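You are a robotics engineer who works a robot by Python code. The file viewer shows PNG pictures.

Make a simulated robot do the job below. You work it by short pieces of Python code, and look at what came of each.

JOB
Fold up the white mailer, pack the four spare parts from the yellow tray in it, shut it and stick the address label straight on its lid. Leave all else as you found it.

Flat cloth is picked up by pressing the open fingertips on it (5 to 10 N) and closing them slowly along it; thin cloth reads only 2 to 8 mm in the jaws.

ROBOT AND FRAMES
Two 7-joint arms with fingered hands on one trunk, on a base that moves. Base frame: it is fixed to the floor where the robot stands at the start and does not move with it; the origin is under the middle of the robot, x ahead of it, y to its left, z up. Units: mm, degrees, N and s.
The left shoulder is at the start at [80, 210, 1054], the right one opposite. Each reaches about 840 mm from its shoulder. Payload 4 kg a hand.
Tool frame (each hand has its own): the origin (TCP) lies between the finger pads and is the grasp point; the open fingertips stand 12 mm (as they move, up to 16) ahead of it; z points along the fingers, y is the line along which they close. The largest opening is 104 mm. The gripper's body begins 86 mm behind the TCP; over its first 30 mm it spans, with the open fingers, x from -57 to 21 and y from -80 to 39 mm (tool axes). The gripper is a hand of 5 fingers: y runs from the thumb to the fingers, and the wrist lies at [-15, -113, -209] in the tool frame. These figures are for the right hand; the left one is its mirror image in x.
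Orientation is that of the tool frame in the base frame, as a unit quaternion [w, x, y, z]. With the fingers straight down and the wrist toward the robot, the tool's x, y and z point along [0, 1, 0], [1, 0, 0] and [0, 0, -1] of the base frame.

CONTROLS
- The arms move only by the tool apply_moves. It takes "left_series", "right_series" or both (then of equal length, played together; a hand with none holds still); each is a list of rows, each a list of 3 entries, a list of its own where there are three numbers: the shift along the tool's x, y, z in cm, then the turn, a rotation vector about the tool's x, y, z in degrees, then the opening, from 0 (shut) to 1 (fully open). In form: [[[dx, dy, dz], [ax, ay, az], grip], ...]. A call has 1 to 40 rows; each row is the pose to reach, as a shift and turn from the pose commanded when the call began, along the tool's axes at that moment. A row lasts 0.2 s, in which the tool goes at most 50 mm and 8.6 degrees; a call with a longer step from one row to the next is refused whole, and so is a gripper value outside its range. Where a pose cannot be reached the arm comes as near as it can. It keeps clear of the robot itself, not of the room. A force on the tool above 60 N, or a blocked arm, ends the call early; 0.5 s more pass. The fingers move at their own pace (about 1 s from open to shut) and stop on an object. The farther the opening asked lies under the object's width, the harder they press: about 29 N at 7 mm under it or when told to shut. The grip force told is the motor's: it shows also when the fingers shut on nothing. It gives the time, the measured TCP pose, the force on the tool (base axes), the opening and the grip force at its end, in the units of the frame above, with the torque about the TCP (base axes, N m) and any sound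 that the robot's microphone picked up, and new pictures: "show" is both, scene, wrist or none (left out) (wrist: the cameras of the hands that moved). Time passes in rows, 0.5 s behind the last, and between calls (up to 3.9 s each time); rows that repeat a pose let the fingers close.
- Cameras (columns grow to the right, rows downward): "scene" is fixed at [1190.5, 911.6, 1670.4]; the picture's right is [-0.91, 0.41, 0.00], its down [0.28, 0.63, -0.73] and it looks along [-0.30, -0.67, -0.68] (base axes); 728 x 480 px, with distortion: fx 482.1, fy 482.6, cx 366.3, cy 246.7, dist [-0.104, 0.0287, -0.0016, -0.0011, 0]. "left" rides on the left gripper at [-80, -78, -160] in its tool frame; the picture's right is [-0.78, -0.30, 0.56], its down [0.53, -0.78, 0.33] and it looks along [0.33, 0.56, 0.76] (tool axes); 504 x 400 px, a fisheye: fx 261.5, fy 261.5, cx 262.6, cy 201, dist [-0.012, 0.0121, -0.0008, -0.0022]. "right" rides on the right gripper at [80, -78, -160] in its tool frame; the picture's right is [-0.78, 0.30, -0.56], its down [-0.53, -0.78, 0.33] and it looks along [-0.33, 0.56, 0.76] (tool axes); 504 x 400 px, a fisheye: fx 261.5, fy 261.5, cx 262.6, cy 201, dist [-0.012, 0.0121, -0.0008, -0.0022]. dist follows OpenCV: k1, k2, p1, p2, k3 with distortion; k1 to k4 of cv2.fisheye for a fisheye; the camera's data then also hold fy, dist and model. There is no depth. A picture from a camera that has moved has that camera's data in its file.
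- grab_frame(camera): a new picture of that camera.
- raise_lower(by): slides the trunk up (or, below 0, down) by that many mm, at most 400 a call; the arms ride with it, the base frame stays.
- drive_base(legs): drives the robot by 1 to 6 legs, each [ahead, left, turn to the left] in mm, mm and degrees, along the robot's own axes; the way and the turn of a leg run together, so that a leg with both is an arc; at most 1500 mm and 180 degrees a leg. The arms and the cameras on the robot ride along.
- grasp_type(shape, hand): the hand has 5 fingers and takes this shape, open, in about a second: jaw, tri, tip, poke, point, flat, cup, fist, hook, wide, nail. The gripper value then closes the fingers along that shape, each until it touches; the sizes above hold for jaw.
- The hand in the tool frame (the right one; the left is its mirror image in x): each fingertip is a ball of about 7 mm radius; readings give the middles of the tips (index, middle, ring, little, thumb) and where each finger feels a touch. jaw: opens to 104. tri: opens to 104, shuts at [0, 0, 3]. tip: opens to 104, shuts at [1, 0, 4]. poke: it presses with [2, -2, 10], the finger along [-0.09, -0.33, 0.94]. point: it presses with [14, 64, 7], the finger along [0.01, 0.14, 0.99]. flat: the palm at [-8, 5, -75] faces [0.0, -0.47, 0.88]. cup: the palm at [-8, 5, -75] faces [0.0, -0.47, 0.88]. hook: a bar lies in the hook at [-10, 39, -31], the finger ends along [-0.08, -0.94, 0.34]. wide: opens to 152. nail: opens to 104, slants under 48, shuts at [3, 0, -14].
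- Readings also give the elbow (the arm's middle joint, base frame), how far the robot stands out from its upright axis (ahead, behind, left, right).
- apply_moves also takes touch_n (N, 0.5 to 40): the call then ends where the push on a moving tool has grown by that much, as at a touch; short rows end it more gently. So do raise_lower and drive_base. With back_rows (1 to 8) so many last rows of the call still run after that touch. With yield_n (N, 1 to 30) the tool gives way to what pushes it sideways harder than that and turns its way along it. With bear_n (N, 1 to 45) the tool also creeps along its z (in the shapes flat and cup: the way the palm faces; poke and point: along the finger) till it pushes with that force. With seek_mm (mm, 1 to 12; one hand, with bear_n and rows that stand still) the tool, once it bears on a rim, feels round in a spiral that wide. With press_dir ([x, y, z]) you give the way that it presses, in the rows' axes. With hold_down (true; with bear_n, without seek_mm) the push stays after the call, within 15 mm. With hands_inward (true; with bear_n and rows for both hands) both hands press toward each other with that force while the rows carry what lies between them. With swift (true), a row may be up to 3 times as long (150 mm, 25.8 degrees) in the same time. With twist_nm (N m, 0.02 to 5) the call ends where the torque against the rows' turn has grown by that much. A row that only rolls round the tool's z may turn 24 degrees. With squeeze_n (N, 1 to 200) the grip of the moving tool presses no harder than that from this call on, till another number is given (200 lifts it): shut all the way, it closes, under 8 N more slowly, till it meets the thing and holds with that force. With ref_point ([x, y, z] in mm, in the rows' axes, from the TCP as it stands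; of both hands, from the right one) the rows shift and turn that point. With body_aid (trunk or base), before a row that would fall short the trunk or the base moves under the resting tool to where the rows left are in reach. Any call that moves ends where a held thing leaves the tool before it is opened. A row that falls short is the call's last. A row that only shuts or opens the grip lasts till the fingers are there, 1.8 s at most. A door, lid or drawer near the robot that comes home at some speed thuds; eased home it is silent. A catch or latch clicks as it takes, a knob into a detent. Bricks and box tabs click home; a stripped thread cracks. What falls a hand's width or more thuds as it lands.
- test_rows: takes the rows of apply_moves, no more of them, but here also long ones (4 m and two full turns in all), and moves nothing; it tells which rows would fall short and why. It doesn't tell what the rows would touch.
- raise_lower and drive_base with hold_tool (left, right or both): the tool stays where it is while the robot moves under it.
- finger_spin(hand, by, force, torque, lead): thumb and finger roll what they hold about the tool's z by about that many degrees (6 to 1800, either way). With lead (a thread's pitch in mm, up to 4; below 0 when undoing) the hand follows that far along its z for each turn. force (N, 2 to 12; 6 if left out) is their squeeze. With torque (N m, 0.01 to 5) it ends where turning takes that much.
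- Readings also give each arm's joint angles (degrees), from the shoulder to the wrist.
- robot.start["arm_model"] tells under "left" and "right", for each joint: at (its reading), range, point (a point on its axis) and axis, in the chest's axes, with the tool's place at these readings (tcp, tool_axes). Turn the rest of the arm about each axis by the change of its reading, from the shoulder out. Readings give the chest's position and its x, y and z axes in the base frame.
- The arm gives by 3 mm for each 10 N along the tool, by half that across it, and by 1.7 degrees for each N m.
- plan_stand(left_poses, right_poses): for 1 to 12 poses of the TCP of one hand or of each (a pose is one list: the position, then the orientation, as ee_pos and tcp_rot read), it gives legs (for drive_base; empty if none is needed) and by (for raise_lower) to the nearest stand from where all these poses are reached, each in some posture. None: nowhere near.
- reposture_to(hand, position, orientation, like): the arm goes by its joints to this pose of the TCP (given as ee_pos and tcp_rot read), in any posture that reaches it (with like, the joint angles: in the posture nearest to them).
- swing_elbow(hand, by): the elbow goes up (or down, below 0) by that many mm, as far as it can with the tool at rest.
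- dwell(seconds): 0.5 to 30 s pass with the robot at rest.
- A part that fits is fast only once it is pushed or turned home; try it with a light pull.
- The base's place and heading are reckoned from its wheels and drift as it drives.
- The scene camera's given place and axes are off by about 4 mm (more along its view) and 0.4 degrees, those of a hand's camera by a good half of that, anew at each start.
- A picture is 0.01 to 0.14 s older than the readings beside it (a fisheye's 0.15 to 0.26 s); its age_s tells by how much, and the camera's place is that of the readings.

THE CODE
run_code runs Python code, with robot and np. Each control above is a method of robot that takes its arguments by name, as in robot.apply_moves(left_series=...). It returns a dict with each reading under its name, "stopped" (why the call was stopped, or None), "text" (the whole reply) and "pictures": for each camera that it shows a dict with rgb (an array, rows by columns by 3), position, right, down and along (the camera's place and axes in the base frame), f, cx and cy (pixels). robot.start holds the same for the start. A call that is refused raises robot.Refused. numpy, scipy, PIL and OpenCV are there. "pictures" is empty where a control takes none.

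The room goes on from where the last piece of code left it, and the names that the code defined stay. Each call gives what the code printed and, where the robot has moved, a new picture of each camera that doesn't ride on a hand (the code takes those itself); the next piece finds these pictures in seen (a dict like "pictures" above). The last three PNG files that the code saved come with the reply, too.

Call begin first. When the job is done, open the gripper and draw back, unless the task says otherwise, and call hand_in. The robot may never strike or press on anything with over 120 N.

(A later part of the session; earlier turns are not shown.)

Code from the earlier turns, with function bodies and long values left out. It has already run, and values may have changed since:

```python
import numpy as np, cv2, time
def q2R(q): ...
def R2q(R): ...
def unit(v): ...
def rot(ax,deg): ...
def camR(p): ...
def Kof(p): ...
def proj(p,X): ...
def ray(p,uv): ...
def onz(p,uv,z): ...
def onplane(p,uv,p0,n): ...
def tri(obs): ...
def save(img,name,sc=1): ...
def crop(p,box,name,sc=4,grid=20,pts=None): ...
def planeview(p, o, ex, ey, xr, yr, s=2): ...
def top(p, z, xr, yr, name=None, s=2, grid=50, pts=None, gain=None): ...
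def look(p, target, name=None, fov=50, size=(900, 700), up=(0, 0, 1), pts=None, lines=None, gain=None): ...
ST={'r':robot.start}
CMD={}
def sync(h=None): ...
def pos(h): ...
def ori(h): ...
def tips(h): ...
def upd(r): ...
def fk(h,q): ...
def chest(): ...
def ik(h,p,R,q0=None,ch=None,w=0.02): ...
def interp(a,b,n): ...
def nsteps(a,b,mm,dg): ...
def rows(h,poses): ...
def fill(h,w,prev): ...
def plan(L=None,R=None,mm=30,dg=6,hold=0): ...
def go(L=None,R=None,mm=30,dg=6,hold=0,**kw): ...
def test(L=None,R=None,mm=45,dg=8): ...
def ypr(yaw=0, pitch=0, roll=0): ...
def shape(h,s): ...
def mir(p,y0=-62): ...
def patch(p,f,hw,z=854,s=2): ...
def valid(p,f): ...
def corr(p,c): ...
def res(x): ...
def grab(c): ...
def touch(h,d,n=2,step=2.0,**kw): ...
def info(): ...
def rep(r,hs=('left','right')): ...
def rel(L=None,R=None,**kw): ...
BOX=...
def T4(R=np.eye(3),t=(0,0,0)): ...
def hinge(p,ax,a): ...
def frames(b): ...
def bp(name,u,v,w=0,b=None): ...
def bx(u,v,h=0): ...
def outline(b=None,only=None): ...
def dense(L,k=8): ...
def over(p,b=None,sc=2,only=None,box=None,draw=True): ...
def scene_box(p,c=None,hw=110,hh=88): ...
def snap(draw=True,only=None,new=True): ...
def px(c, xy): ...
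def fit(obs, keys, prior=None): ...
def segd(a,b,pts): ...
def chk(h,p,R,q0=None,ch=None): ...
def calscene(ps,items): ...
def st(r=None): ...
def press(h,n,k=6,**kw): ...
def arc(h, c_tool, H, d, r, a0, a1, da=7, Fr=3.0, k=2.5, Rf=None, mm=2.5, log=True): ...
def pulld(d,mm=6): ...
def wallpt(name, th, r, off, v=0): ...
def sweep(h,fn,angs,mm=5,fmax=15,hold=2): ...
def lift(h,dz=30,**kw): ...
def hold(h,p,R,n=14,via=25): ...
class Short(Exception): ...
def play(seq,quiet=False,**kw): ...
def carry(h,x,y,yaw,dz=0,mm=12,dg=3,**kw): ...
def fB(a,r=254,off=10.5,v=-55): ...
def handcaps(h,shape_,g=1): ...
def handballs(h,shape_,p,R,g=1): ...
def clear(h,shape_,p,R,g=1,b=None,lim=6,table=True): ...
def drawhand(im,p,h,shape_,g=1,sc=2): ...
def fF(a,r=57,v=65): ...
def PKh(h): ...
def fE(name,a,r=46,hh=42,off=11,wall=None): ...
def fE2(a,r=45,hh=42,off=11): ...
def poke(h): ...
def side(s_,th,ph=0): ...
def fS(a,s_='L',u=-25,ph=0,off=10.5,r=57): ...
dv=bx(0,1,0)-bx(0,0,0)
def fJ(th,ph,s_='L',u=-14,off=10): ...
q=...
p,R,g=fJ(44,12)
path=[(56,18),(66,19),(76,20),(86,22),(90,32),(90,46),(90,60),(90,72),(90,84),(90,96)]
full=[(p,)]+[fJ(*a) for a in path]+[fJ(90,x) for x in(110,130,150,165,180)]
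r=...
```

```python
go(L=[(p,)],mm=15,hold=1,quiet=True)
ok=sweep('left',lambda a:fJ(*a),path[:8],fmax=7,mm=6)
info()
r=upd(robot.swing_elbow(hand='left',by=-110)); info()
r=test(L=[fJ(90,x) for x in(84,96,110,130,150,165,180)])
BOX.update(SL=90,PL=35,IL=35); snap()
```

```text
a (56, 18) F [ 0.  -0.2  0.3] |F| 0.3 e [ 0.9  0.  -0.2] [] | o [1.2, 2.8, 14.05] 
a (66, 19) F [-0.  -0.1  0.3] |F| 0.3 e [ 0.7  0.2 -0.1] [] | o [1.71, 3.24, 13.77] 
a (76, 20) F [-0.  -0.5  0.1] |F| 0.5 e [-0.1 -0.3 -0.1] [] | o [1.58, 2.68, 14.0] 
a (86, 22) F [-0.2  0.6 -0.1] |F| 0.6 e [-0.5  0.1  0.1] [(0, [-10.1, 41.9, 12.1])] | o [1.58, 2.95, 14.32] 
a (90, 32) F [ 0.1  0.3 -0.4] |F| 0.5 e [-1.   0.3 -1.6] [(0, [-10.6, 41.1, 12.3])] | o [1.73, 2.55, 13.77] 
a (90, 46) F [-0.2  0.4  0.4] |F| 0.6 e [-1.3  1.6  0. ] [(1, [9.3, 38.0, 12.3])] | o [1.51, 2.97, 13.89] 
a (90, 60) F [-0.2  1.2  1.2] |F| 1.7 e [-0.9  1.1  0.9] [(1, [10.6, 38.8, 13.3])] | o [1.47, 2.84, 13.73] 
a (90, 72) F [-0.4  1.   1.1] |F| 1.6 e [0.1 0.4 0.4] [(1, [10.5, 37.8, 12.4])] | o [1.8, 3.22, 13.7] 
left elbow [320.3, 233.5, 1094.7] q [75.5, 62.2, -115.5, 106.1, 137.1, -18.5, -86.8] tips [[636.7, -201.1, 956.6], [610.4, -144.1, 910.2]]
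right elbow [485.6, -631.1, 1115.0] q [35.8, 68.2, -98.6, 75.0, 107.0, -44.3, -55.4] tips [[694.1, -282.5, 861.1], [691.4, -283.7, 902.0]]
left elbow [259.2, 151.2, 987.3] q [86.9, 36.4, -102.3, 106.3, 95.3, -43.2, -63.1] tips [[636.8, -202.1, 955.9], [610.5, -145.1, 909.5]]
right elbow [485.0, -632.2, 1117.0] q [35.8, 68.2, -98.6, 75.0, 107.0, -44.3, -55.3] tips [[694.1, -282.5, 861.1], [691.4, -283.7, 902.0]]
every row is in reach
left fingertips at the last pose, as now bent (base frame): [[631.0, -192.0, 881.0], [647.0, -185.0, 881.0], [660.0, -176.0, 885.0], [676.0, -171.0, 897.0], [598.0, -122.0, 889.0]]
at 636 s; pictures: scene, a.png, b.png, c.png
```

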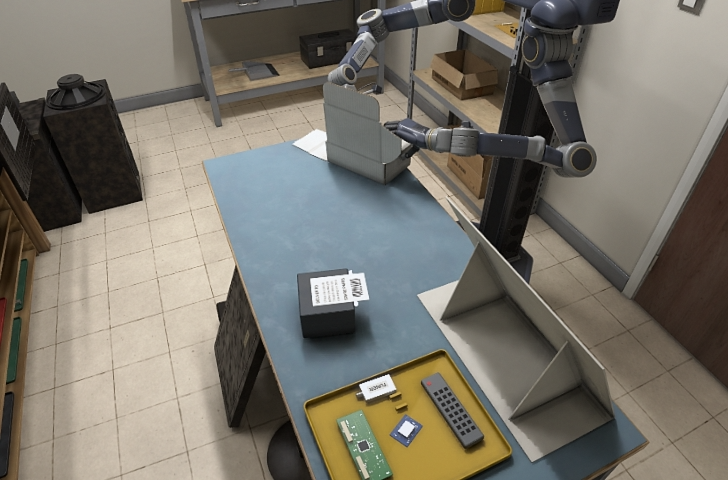

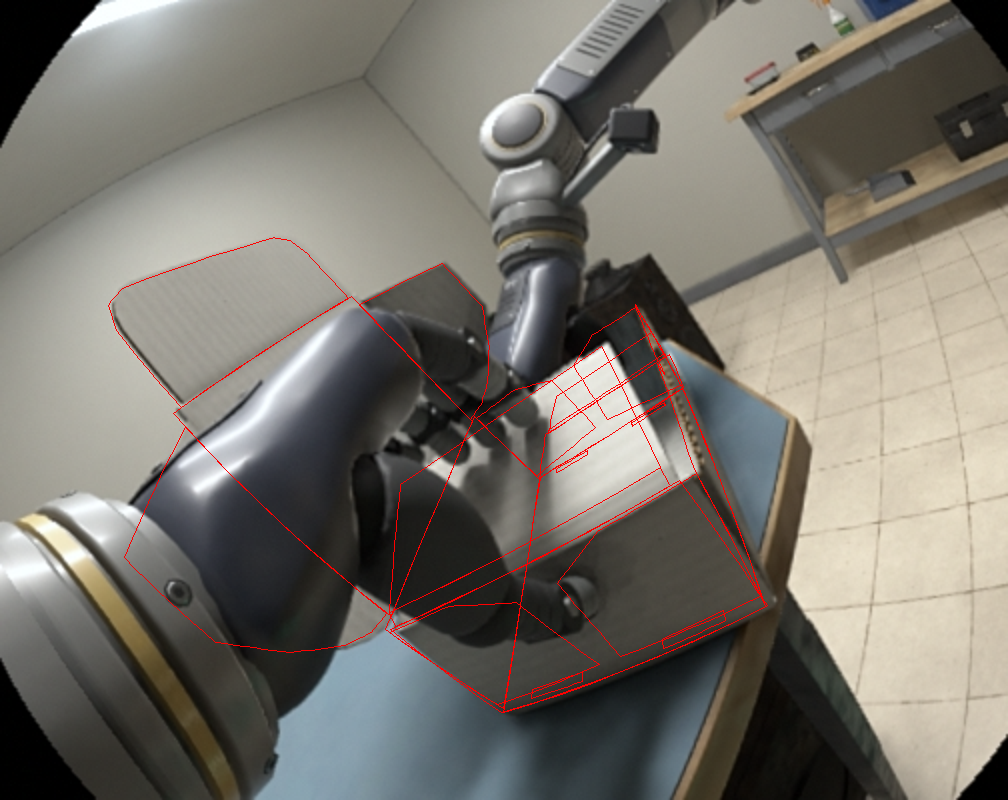

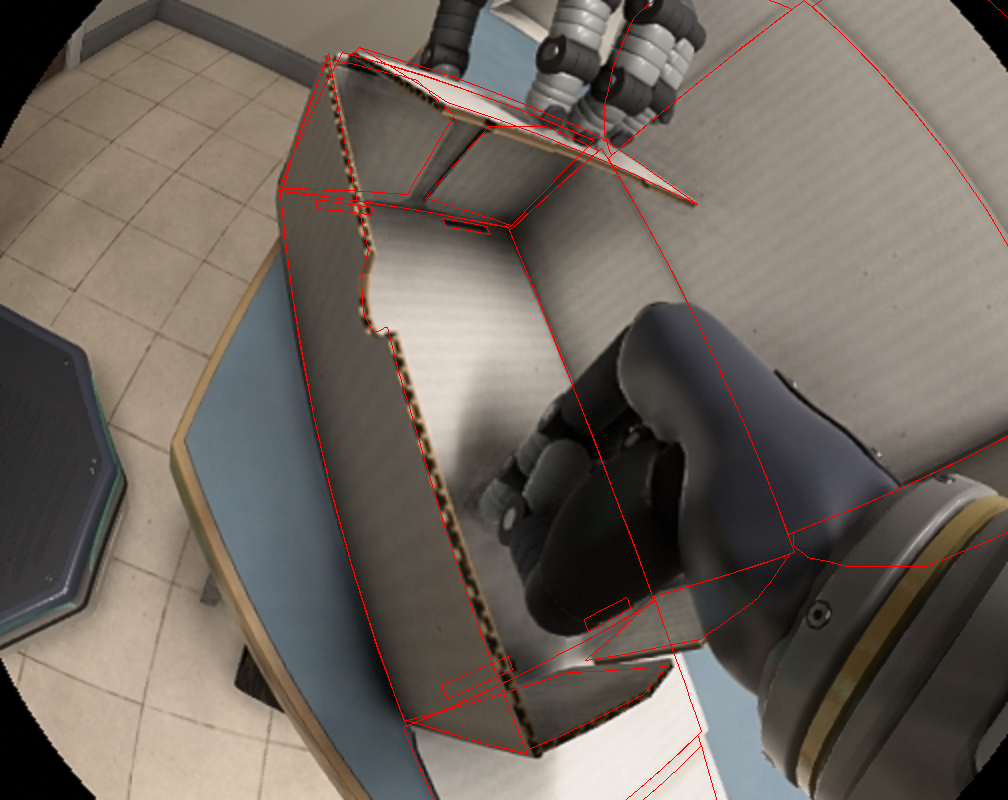

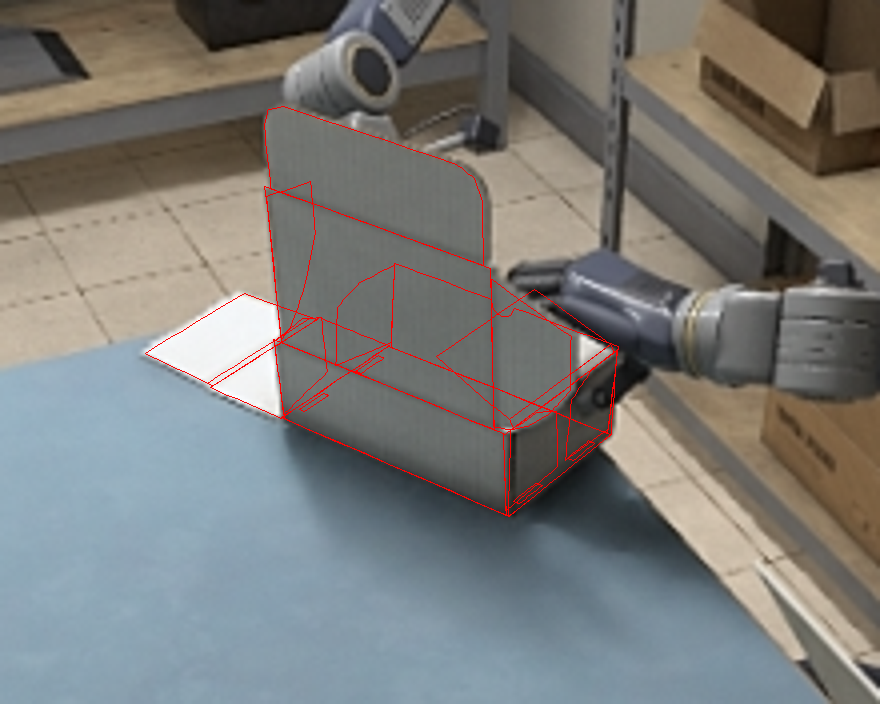

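```python
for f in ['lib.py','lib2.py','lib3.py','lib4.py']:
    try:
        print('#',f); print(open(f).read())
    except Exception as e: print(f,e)
print(BOX)
snap(True)
```

```text
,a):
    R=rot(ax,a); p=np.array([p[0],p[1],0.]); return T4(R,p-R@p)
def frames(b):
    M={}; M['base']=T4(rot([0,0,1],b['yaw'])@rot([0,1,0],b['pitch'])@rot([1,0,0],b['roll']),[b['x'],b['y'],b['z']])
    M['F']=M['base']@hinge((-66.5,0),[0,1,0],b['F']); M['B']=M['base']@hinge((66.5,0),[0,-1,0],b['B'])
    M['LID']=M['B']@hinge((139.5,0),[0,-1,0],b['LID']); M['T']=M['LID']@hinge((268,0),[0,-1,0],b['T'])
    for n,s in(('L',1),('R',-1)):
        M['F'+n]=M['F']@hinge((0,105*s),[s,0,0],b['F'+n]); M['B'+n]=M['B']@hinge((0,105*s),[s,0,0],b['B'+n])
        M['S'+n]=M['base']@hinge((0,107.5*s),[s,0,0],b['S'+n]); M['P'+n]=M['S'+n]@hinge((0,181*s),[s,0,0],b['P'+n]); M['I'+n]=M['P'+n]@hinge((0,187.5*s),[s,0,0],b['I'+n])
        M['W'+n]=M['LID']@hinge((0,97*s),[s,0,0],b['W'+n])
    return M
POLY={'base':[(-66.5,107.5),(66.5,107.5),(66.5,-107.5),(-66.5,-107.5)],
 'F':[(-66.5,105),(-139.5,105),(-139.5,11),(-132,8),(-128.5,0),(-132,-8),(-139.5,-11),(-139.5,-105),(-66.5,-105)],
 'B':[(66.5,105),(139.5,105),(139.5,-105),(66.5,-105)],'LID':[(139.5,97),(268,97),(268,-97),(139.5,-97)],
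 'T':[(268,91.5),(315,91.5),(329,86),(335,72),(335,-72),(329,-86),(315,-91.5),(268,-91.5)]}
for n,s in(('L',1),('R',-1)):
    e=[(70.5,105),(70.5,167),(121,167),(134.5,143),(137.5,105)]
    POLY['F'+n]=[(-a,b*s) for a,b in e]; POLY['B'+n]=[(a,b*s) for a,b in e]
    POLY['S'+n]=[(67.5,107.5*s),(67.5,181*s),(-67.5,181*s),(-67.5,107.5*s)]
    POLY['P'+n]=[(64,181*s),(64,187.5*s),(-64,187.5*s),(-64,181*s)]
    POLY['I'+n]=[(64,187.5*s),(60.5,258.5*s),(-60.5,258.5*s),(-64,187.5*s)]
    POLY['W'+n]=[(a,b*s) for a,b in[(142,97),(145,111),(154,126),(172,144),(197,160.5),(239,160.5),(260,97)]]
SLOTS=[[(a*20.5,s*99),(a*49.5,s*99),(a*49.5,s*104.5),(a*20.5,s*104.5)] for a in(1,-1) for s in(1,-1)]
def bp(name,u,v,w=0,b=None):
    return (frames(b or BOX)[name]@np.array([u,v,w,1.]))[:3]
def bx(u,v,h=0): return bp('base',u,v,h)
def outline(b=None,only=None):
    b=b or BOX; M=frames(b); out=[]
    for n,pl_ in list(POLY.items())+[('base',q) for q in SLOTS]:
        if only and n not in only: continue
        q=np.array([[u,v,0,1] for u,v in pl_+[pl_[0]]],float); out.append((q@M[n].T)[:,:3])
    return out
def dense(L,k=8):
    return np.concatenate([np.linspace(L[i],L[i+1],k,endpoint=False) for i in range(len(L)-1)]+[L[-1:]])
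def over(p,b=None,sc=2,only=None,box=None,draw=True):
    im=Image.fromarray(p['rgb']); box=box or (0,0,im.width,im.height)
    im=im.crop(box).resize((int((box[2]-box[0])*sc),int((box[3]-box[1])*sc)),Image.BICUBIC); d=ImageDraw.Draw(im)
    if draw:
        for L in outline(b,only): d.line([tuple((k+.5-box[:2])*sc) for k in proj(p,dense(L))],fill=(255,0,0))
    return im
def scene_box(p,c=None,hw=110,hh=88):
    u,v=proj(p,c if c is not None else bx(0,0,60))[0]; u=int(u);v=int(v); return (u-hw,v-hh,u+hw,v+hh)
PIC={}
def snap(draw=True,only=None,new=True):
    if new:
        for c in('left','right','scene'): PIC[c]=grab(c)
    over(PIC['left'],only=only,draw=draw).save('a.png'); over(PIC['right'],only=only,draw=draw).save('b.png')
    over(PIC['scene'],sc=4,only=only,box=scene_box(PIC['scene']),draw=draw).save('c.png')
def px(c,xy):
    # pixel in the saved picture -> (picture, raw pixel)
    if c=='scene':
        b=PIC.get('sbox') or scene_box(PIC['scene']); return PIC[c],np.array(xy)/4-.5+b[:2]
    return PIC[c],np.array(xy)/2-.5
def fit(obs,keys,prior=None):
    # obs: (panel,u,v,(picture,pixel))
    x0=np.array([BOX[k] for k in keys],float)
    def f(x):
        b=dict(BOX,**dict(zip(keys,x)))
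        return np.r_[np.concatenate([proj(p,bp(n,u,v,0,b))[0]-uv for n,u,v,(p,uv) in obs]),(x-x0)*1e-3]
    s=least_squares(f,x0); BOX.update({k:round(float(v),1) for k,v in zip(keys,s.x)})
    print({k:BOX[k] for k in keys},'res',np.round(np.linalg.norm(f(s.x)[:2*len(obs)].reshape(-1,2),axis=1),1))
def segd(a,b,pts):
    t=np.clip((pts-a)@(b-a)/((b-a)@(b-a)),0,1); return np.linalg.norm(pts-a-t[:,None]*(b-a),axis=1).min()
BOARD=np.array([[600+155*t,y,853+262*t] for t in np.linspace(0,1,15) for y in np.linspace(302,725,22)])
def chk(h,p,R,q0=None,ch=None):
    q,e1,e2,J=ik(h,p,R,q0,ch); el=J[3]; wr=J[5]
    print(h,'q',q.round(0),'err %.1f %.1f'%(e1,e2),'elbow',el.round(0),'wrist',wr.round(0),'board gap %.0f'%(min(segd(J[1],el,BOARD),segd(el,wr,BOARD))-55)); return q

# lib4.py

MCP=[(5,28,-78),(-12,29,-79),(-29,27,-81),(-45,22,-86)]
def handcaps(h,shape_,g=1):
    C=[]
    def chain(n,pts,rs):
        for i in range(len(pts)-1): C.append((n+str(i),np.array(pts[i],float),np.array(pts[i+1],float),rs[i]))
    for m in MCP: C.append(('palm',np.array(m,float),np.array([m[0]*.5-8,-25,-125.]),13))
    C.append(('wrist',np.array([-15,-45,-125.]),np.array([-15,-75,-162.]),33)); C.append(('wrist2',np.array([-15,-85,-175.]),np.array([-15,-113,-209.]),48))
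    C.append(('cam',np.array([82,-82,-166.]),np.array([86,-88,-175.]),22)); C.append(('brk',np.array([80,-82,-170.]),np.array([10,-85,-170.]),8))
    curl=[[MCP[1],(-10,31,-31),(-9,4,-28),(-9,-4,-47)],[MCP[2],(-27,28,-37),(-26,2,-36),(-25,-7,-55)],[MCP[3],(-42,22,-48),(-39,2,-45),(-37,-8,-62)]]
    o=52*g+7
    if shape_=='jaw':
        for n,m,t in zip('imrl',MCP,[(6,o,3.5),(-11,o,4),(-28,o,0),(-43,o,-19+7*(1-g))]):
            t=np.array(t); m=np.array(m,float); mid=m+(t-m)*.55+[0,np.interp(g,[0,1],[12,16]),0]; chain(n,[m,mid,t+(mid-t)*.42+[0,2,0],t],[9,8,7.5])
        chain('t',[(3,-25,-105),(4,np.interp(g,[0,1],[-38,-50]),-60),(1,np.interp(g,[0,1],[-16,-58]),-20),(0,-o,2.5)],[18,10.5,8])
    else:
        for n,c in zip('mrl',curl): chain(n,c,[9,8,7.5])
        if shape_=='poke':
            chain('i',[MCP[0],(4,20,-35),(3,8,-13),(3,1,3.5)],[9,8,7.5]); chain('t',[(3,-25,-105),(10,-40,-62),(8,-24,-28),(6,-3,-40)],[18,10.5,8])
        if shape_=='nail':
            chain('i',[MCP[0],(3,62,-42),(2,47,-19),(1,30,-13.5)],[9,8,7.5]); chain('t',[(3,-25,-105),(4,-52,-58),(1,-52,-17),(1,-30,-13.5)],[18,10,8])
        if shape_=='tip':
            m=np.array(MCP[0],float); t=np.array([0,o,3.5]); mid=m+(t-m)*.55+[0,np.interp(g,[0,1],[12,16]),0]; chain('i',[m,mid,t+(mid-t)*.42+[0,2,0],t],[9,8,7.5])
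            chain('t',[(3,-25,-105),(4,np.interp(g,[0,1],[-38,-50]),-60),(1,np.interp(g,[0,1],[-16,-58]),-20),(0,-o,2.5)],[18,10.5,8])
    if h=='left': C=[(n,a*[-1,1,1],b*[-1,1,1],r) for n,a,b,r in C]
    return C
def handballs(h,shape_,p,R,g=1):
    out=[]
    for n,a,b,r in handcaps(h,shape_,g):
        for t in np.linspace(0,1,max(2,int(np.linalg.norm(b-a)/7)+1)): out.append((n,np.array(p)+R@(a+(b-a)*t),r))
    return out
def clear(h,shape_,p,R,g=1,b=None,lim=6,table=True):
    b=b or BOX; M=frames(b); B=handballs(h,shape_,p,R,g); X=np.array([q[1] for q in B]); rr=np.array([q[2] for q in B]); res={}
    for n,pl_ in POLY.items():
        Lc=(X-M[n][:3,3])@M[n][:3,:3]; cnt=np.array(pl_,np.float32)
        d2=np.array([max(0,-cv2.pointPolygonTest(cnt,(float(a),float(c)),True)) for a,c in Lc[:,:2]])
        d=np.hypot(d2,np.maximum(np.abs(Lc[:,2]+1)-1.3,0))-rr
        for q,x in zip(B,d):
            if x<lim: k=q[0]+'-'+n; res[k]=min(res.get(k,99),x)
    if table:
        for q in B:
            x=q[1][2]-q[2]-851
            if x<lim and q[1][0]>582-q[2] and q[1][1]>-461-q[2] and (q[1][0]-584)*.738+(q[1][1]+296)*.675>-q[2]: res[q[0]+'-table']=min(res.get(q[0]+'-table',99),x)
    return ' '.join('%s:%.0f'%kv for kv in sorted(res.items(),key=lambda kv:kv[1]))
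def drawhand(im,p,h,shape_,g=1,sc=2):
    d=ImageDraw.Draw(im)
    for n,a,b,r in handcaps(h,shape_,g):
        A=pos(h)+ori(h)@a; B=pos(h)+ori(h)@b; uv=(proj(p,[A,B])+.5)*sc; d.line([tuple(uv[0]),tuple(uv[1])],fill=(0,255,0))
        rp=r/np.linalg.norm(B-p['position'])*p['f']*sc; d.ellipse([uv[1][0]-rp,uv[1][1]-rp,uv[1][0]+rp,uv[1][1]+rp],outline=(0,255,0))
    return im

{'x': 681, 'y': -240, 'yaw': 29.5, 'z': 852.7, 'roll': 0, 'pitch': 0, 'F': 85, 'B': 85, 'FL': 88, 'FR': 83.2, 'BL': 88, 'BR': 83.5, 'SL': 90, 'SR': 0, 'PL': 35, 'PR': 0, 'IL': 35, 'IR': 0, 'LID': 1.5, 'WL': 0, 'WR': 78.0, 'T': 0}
at 636 s; pictures: a.png, b.png, c.png
```

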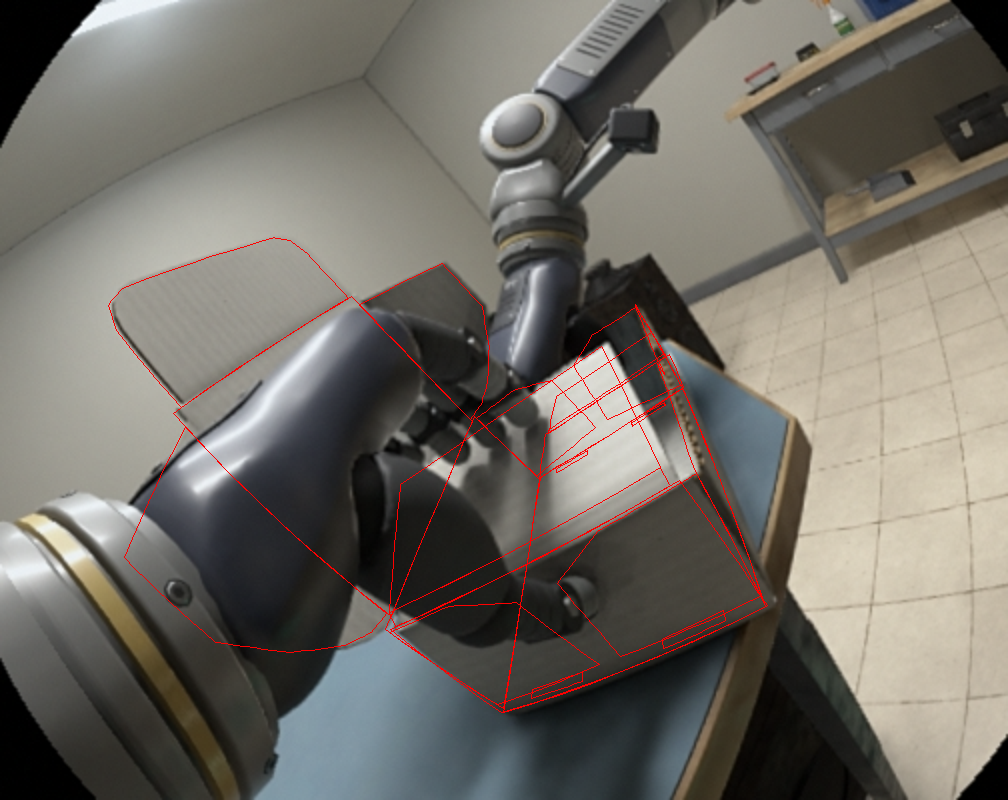

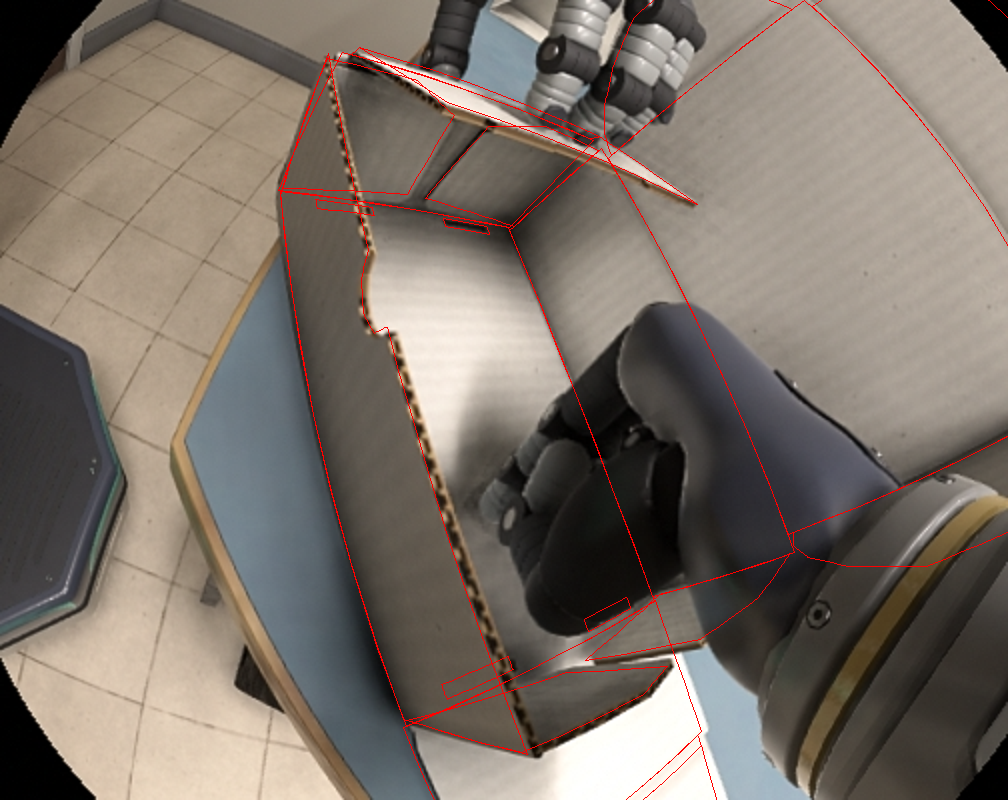

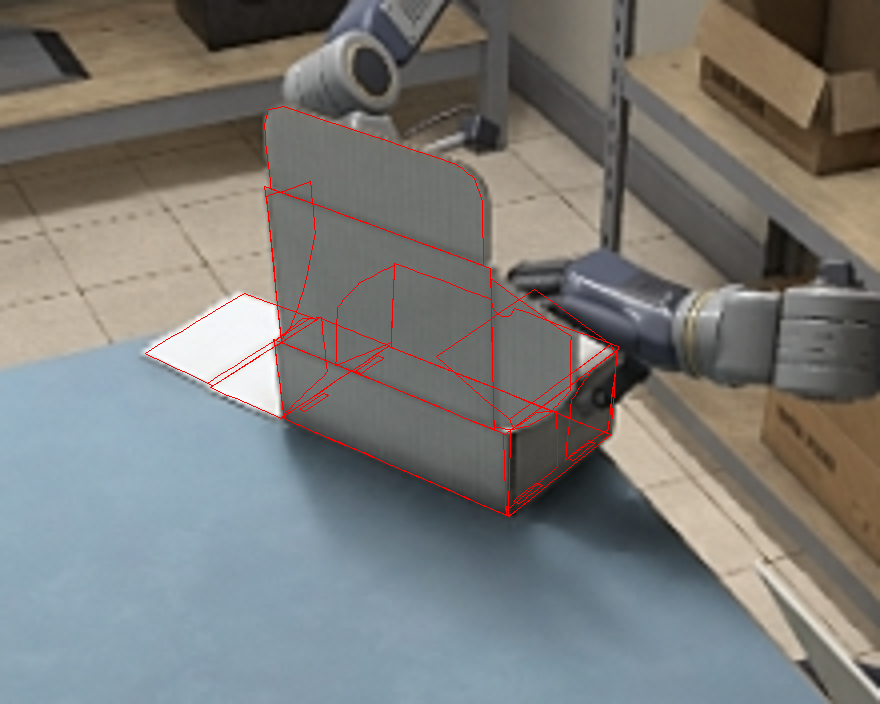

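```python
for a in [72,84,96,110,130,150,165,180]:
    w=fJ(90,a); print(a,np.round(w[0],1),np.round(w[1][:,2],2),np.round(w[1][:,1],2),w[2:])
info()
```

```text
72 [ 625.1 -169.7  936.2] [ 0.3 -0.5 -0.8] [ 0.4 -0.7  0.6] (np.float64(0.6079578227014106),)
84 [ 626.5 -172.2  929.1] [ 0.2 -0.5 -0.9] [ 0.4 -0.8  0.5] (np.float64(0.6097030387791964),)
96 [ 627.2 -173.3  922. ] [ 0.2 -0.4 -0.9] [ 0.5 -0.8  0.4] (np.float64(0.5867929091398766),)
110 [ 626.9 -172.8  914.3] [ 0.1 -0.2 -1. ] [ 0.5 -0.8  0.3] (np.float64(0.5342632331605757),)
130 [ 625.3 -170.   904.4] [ 0.1 -0.1 -1. ] [ 0.5 -0.9  0.1] (np.float64(0.4384190264730598),)
150 [ 622.6 -165.2  895.4] [ 0. -0. -1.] [ 0.5 -0.9  0. ] (np.float64(0.3217062109179565),)
165 [ 620.  -160.7  889.9] [ 0. -0. -1.] [ 0.5 -0.9  0. ] (np.float64(0.22109796281361452),)
180 [ 617.5 -156.2  888.4] [-0.1  0.1 -1. ] [ 0.5 -0.9 -0.1] (np.float64(0.11649513197992847),)
left elbow [259.2, 151.2, 987.3] q [86.9, 36.4, -102.3, 106.3, 95.3, -43.2, -63.1] tips [[636.8, -202.1, 955.9], [610.5, -145.1, 909.5]]
right elbow [485.0, -632.2, 1117.0] q [35.8, 68.2, -98.6, 75.0, 107.0, -44.3, -55.3] tips [[694.1, -282.5, 861.1], [691.4, -283.7, 902.0]]
at 636 s; pictures: none, as the robot has not moved
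```

```python
ok=sweep('left',lambda a:fJ(90,a),[84,96,110,125],fmax=10,mm=6)
info()
BOX.update(side('L',90,125) if ok else {})
snap(True)
```

```text
a 84 F [-0.5  0.7  1.4] |F| 1.6 e [ 0.6 -0.7  0.3] [(1, [8.9, 37.9, 11.0])] | o [2.01, 3.04, 13.98] 
a 96 F [-1.4  2.8  2.2] |F| 3.8 e [0.6 0.5 0.6] [(1, [9.0, 36.1, 12.6]), (4, [0.3, -30.3, 5.8])] | o [2.08, 2.77, 13.65] 
a 110 F [-1.7  2.5  1.2] |F| 3.2 e [ 0.2  0.9 -1. ] [(1, [9.9, 32.5, 12.7]), (4, [-0.1, -27.2, 5.0])] | o [1.92, 2.21, 13.43] 
a 125 F [-1.4  1.6  1.7] |F| 2.8 e [-0.7  1.7  0.6] [(0, [-6.5, 25.9, 9.3]), (1, [9.1, 29.4, 12.5]), (4, [0.0, -22.6, 4.9])] | o [-0.78, 1.16, 14.11] 
left elbow [366.0, 185.5, 1042.2] q [60.8, 52.1, -93.8, 107.4, 66.6, -52.9, -19.5] tips [[634.1, -199.1, 908.4], [611.0, -144.8, 899.5]]
right elbow [486.8, -633.7, 1116.4] q [35.8, 68.2, -98.6, 74.9, 107.0, -44.5, -55.3] tips [[692.6, -284.8, 862.1], [691.2, -285.4, 901.7]]
at 642 s; pictures: scene, a.png, b.png, c.png
```

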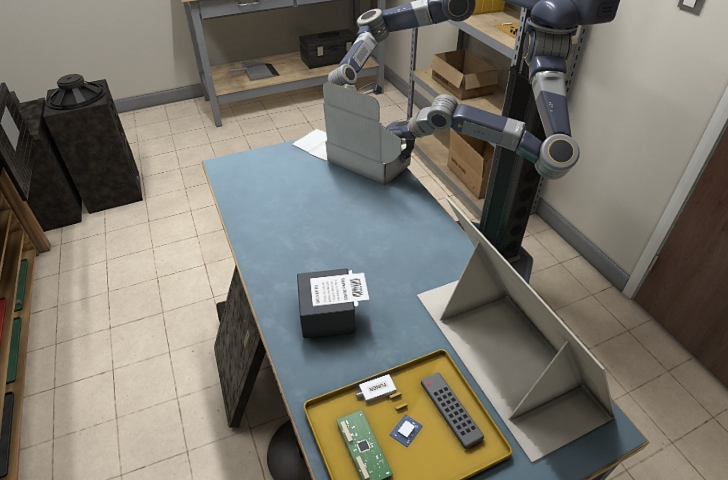

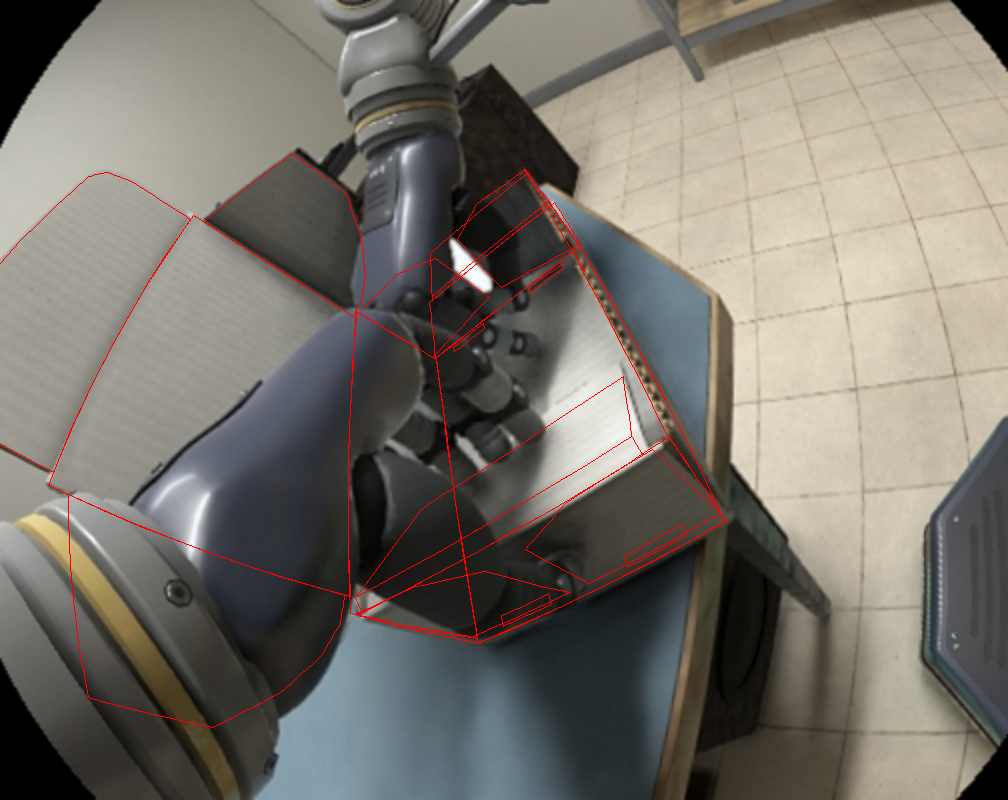

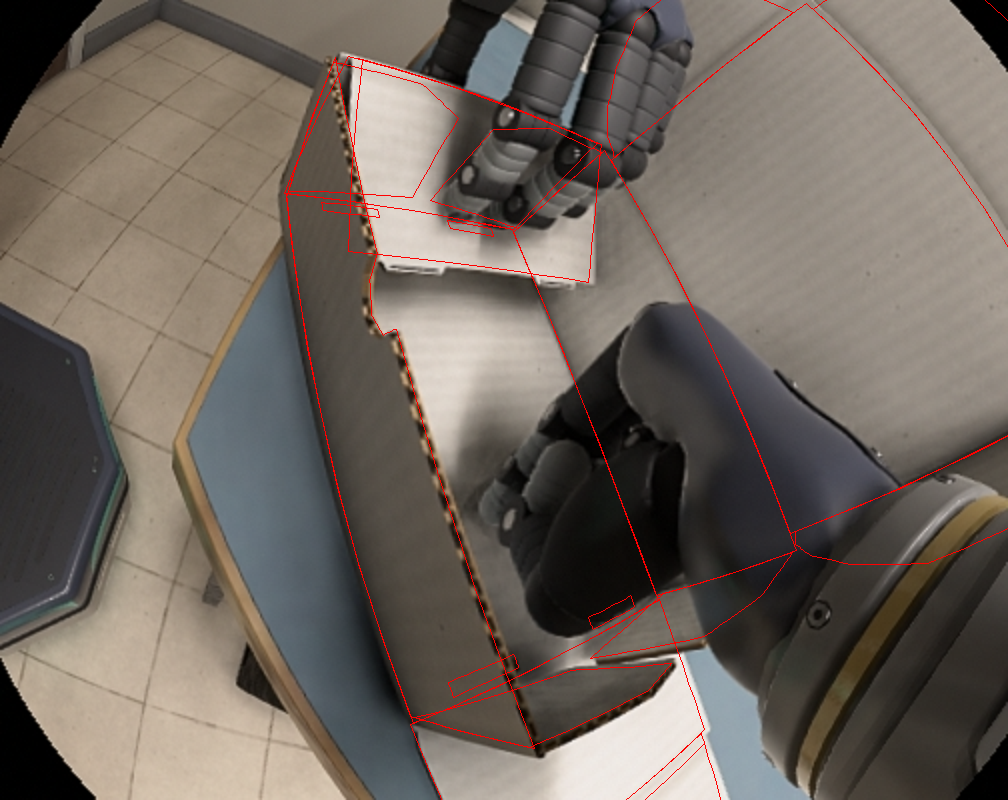

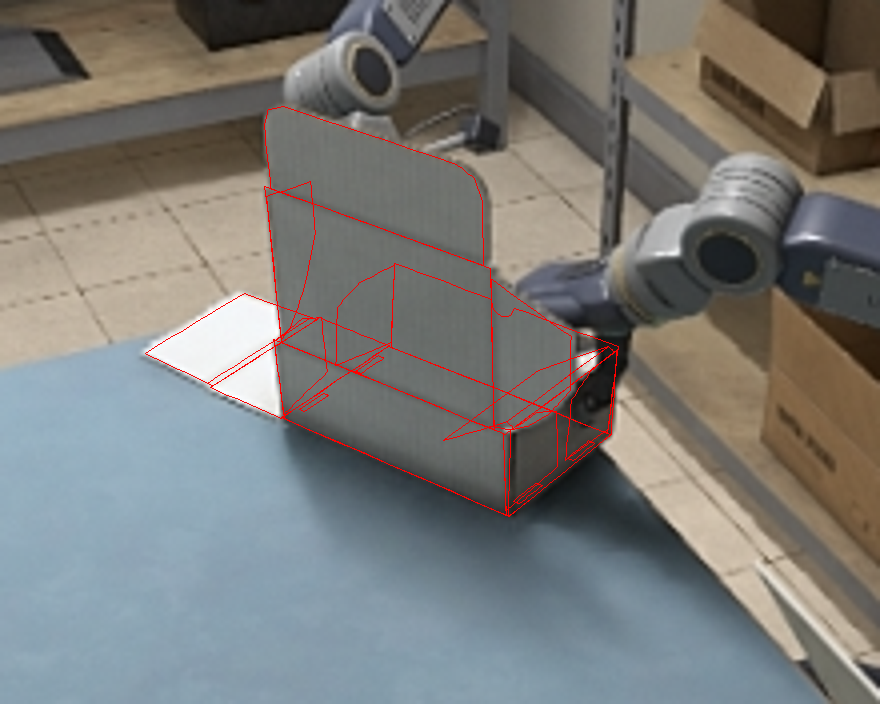

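```python
ok=sweep('left',lambda a:fJ(90,a),[138,150,160,170],fmax=12,mm=5)
rep(ST['last'])
info()
BOX.update(side('L',90,170) if ok else {})
snap(False)
```

```text
a 138 F [-1.2  0.6  2. ] |F| 2.4 e [-0.9  0.   1.1] [(0, [-6.4, 22.6, 7.6]), (1, [11.5, 25.5, 10.2]), (4, [0.2, -20.0, 3.7])] | o [-1.69, 0.02, 15.03] 
a 150 F [-0.6  1.1  2.4] |F| 2.7 e [-1.3  0.5  0.1] [(0, [-6.9, 20.4, 7.1]), (2, [26.8, 16.6, 2.8]), (4, [-0.7, -15.8, 3.0])] | o [-1.9, -0.41, 14.45] 
a 160 F [-3.4  6.4  5.5] |F| 9.1 e [-1.   0.9  1.9] [(0, [-5.2, 12.1, 5.5]), (4, [-0.9, -11.0, 1.7])] | o [-3.08, -4.76, 15.81] 
a 170 F [-1.8  2.   3.5] |F| 4.4 e [-0.6  0.6  1.7] [(0, [-5.5, 13.0, 5.4]), (1, [11.3, 13.0, 4.2]), (2, [28.3, 11.2, 0.4]), (4, [-0.3, -9.0, 2.4])] | o [-3.06, -5.55, 15.32] 
t=646.7 L p=[618.6, -158.6, 891.0] F=[-1.79, 1.98, 3.53]m open=20.6 gf=13.4
R p=[697.2, -282.0, 863.4] F=[-3.06, -5.55, 15.32]m open=0.4 gf=0.0
  left_touch: [[-5.5, 13.0, 5.4], [11.3, 13.0, 4.2], [28.3, 11.2, 0.4], None, [-0.3, -9.0, 2.4]]
  right_still pressing with: 14
  right_touch: [[4.1, 2.9, 10.9], None, None, None, None]
left elbow [401.1, 183.5, 1064.9] q [54.0, 57.1, -93.5, 105.2, 63.7, -60.2, -11.4] tips [[621.3, -177.1, 887.4], [612.4, -146.6, 889.8]]
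right elbow [485.4, -630.2, 1118.6] q [36.2, 68.3, -98.5, 75.0, 107.1, -45.0, -55.5] tips [[695.0, -281.2, 859.8], [689.7, -289.6, 903.9]]
at 647 s; pictures: scene, a.png, b.png, c.png
```

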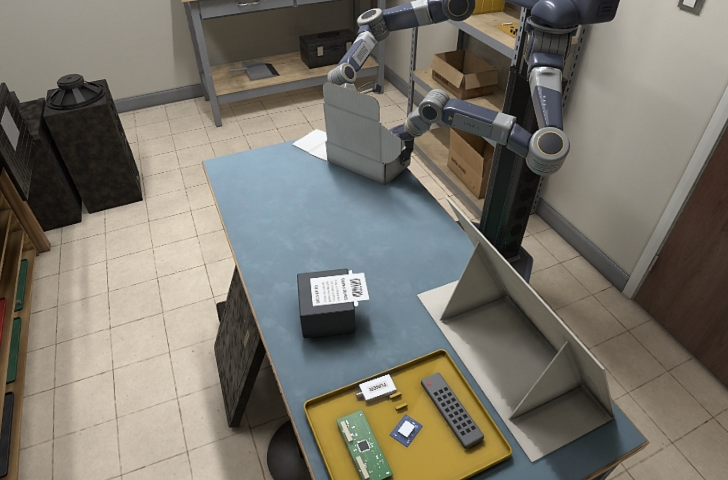

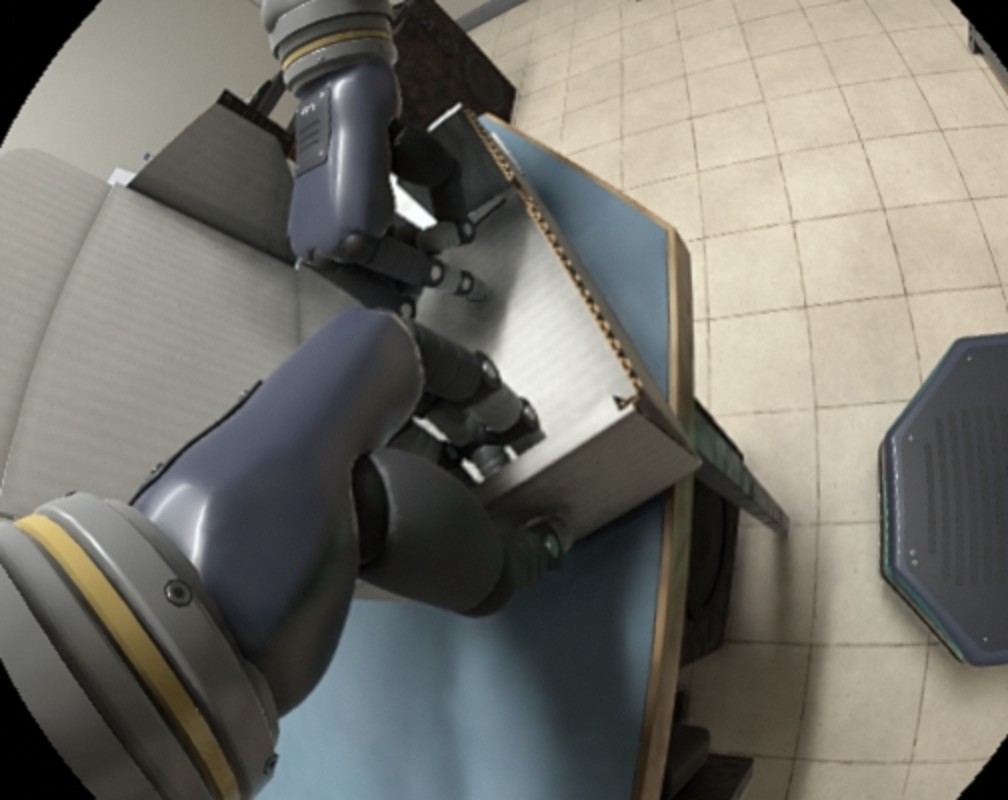

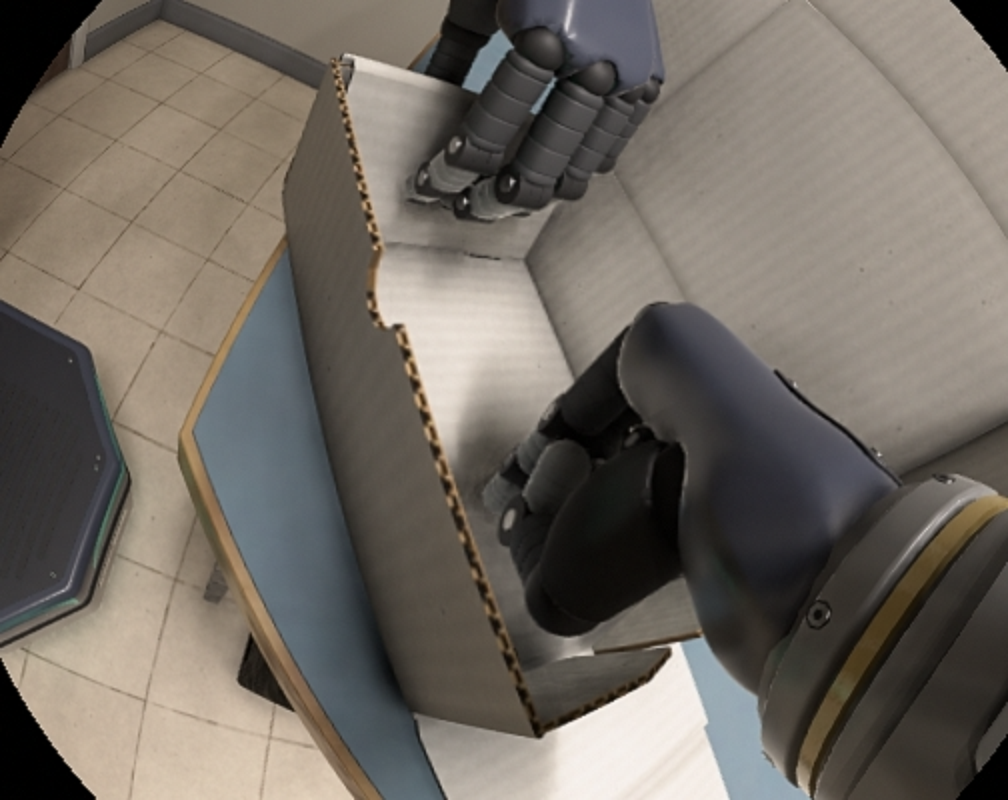

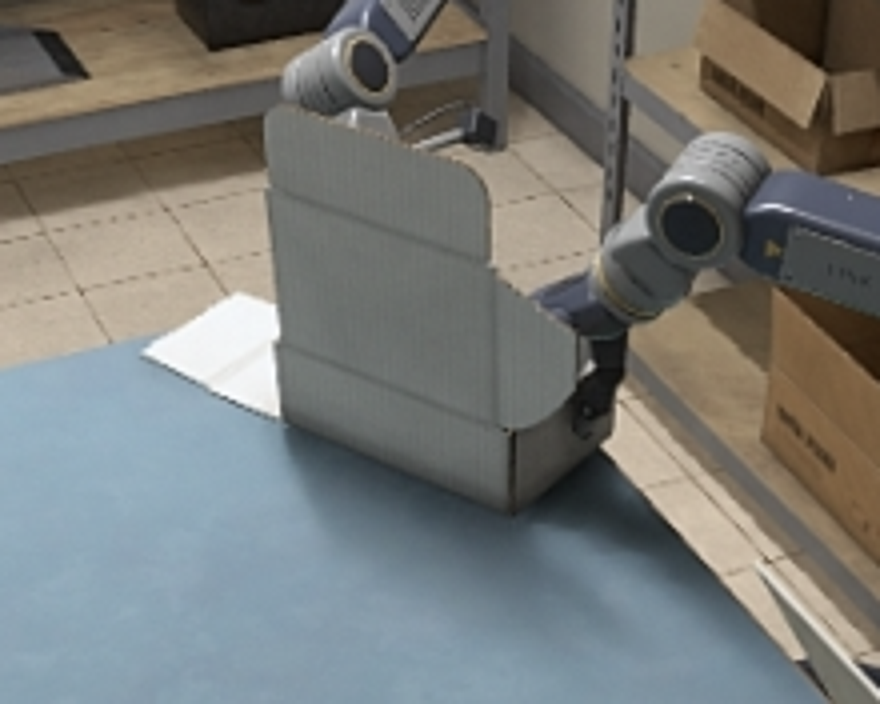

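```python
w=fJ(90,180)
r=go(L=[(w[0]+[0,0,1],w[1],0.12)],mm=3,hold=3)
print(r['text'][-900:])
r=go(L=[(None,None,0.0)],hold=4,squeeze_n=30)
print(r['text'][-900:])
snap(False)
```

```text
t=648.2 L p=[617.4, -157.4, 890.6] F=[3.31, -1.62, 2.36]m open=18.5 gf=26.1
  left_touch: [[-5.4, 12.1, 5.4], [11.8, 13.7, 6.3], [27.1, 11.0, 0.9], None, [-0.4, -9.1, 1.6]]
  right_still pressing with: 14
  right_touch: [[4.3, 5.4, 10.6], None, None, None, None]
bow: [417.6, 180.6, 1072.6]
right_ee_pos: [697.3, -282.2, 863.7]
right_tcp_rot: [0.005, 0.091, 0.994, 0.065]
right_contact_force: [-2.7, -5.6, 15.2]
right_mean force: [-3.32, -5.45, 15.16]
right_still pressing with: 14
right_ft_torque: [0.05, 0.1, 0.02]
right_opening: 0.4
right_gripper_force: 0.0
right_shape: poke
right_fingertips: [[2.1, 1.6, 3.8], [-8.4, -3.0, -46.9], [-24.7, -7.0, -56.1], [-36.7, -8.0, -61.9], [6.1, -3.7, -41.3]]
right_touch: [[4.3, 5.4, 10.6], -, -, -, -]
right_joint angles: [36.3, 68.3, -98.4, 75.3, 107.0, -45.0, -55.4]
right_elbow: [484.5, -631.8, 1118.0]
left joints allow a turn about the tool's z of: [170.0, -90.0]
trunk travel left (down, up): [-601.0, 239.0]
robot x, y, heading: [185.7, -245.0, -0.1]
stands out: [572.0, 270.0, 496.0, 461.0]
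chest position: [190.9, -244.5, 1225.6]
chest axes: [[1.0, 0.0016, -0.0009], [-0.0016, 1.0, 0.001], [0.0009, -0.001, 1.0]]
t=649.7 L p=[617.0, -157.6, 890.6] F=[1.27, -1.82, 3.9]m open=18.4 gf=29.1
  left_touch: [[-5.1, 13.2, 5.5], [13.5, 14.6, 7.7], [27.0, 11.6, 1.8], None, [0.3, -8.3, 2.3]]
  right_still pressing with: 14
  right_touch: [[6.0, 6.2, 10.7], None, None, None, None]
: [417.6, 180.6, 1072.6]
right_ee_pos: [697.4, -280.2, 862.6]
right_tcp_rot: [0.005, 0.091, 0.994, 0.065]
right_contact_force: [-1.4, -4.1, 12.9]
right_mean force: [-1.87, -4.21, 13.81]
right_still pressing with: 14
right_ft_torque: [0.11, 0.05, 0.05]
right_opening: 0.4
right_gripper_force: 0.1
right_shape: poke
right_fingertips: [[1.6, 2.4, 2.8], [-8.4, -3.0, -46.9], [-24.7, -7.0, -56.1], [-36.7, -8.0, -61.9], [6.1, -3.7, -41.3]]
right_touch: [[6.0, 6.2, 10.7], -, -, -, -]
right_joint angles: [36.2, 68.3, -98.4, 75.2, 107.0, -44.8, -55.5]
right_elbow: [484.5, -631.8, 1118.0]
left joints allow a turn about the tool's z of: [170.0, -90.0]
trunk travel left (down, up): [-601.0, 239.0]
robot x, y, heading: [185.6, -244.9, -0.1]
stands out: [572.0, 270.0, 496.0, 460.0]
chest position: [190.8, -244.1, 1225.6]
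chest axes: [[1.0, 0.0017, -0.0008], [-0.0017, 1.0, 0.0007], [0.0008, -0.0007, 1.0]]
at 650 s; pictures: scene, a.png, b.png, c.png
```

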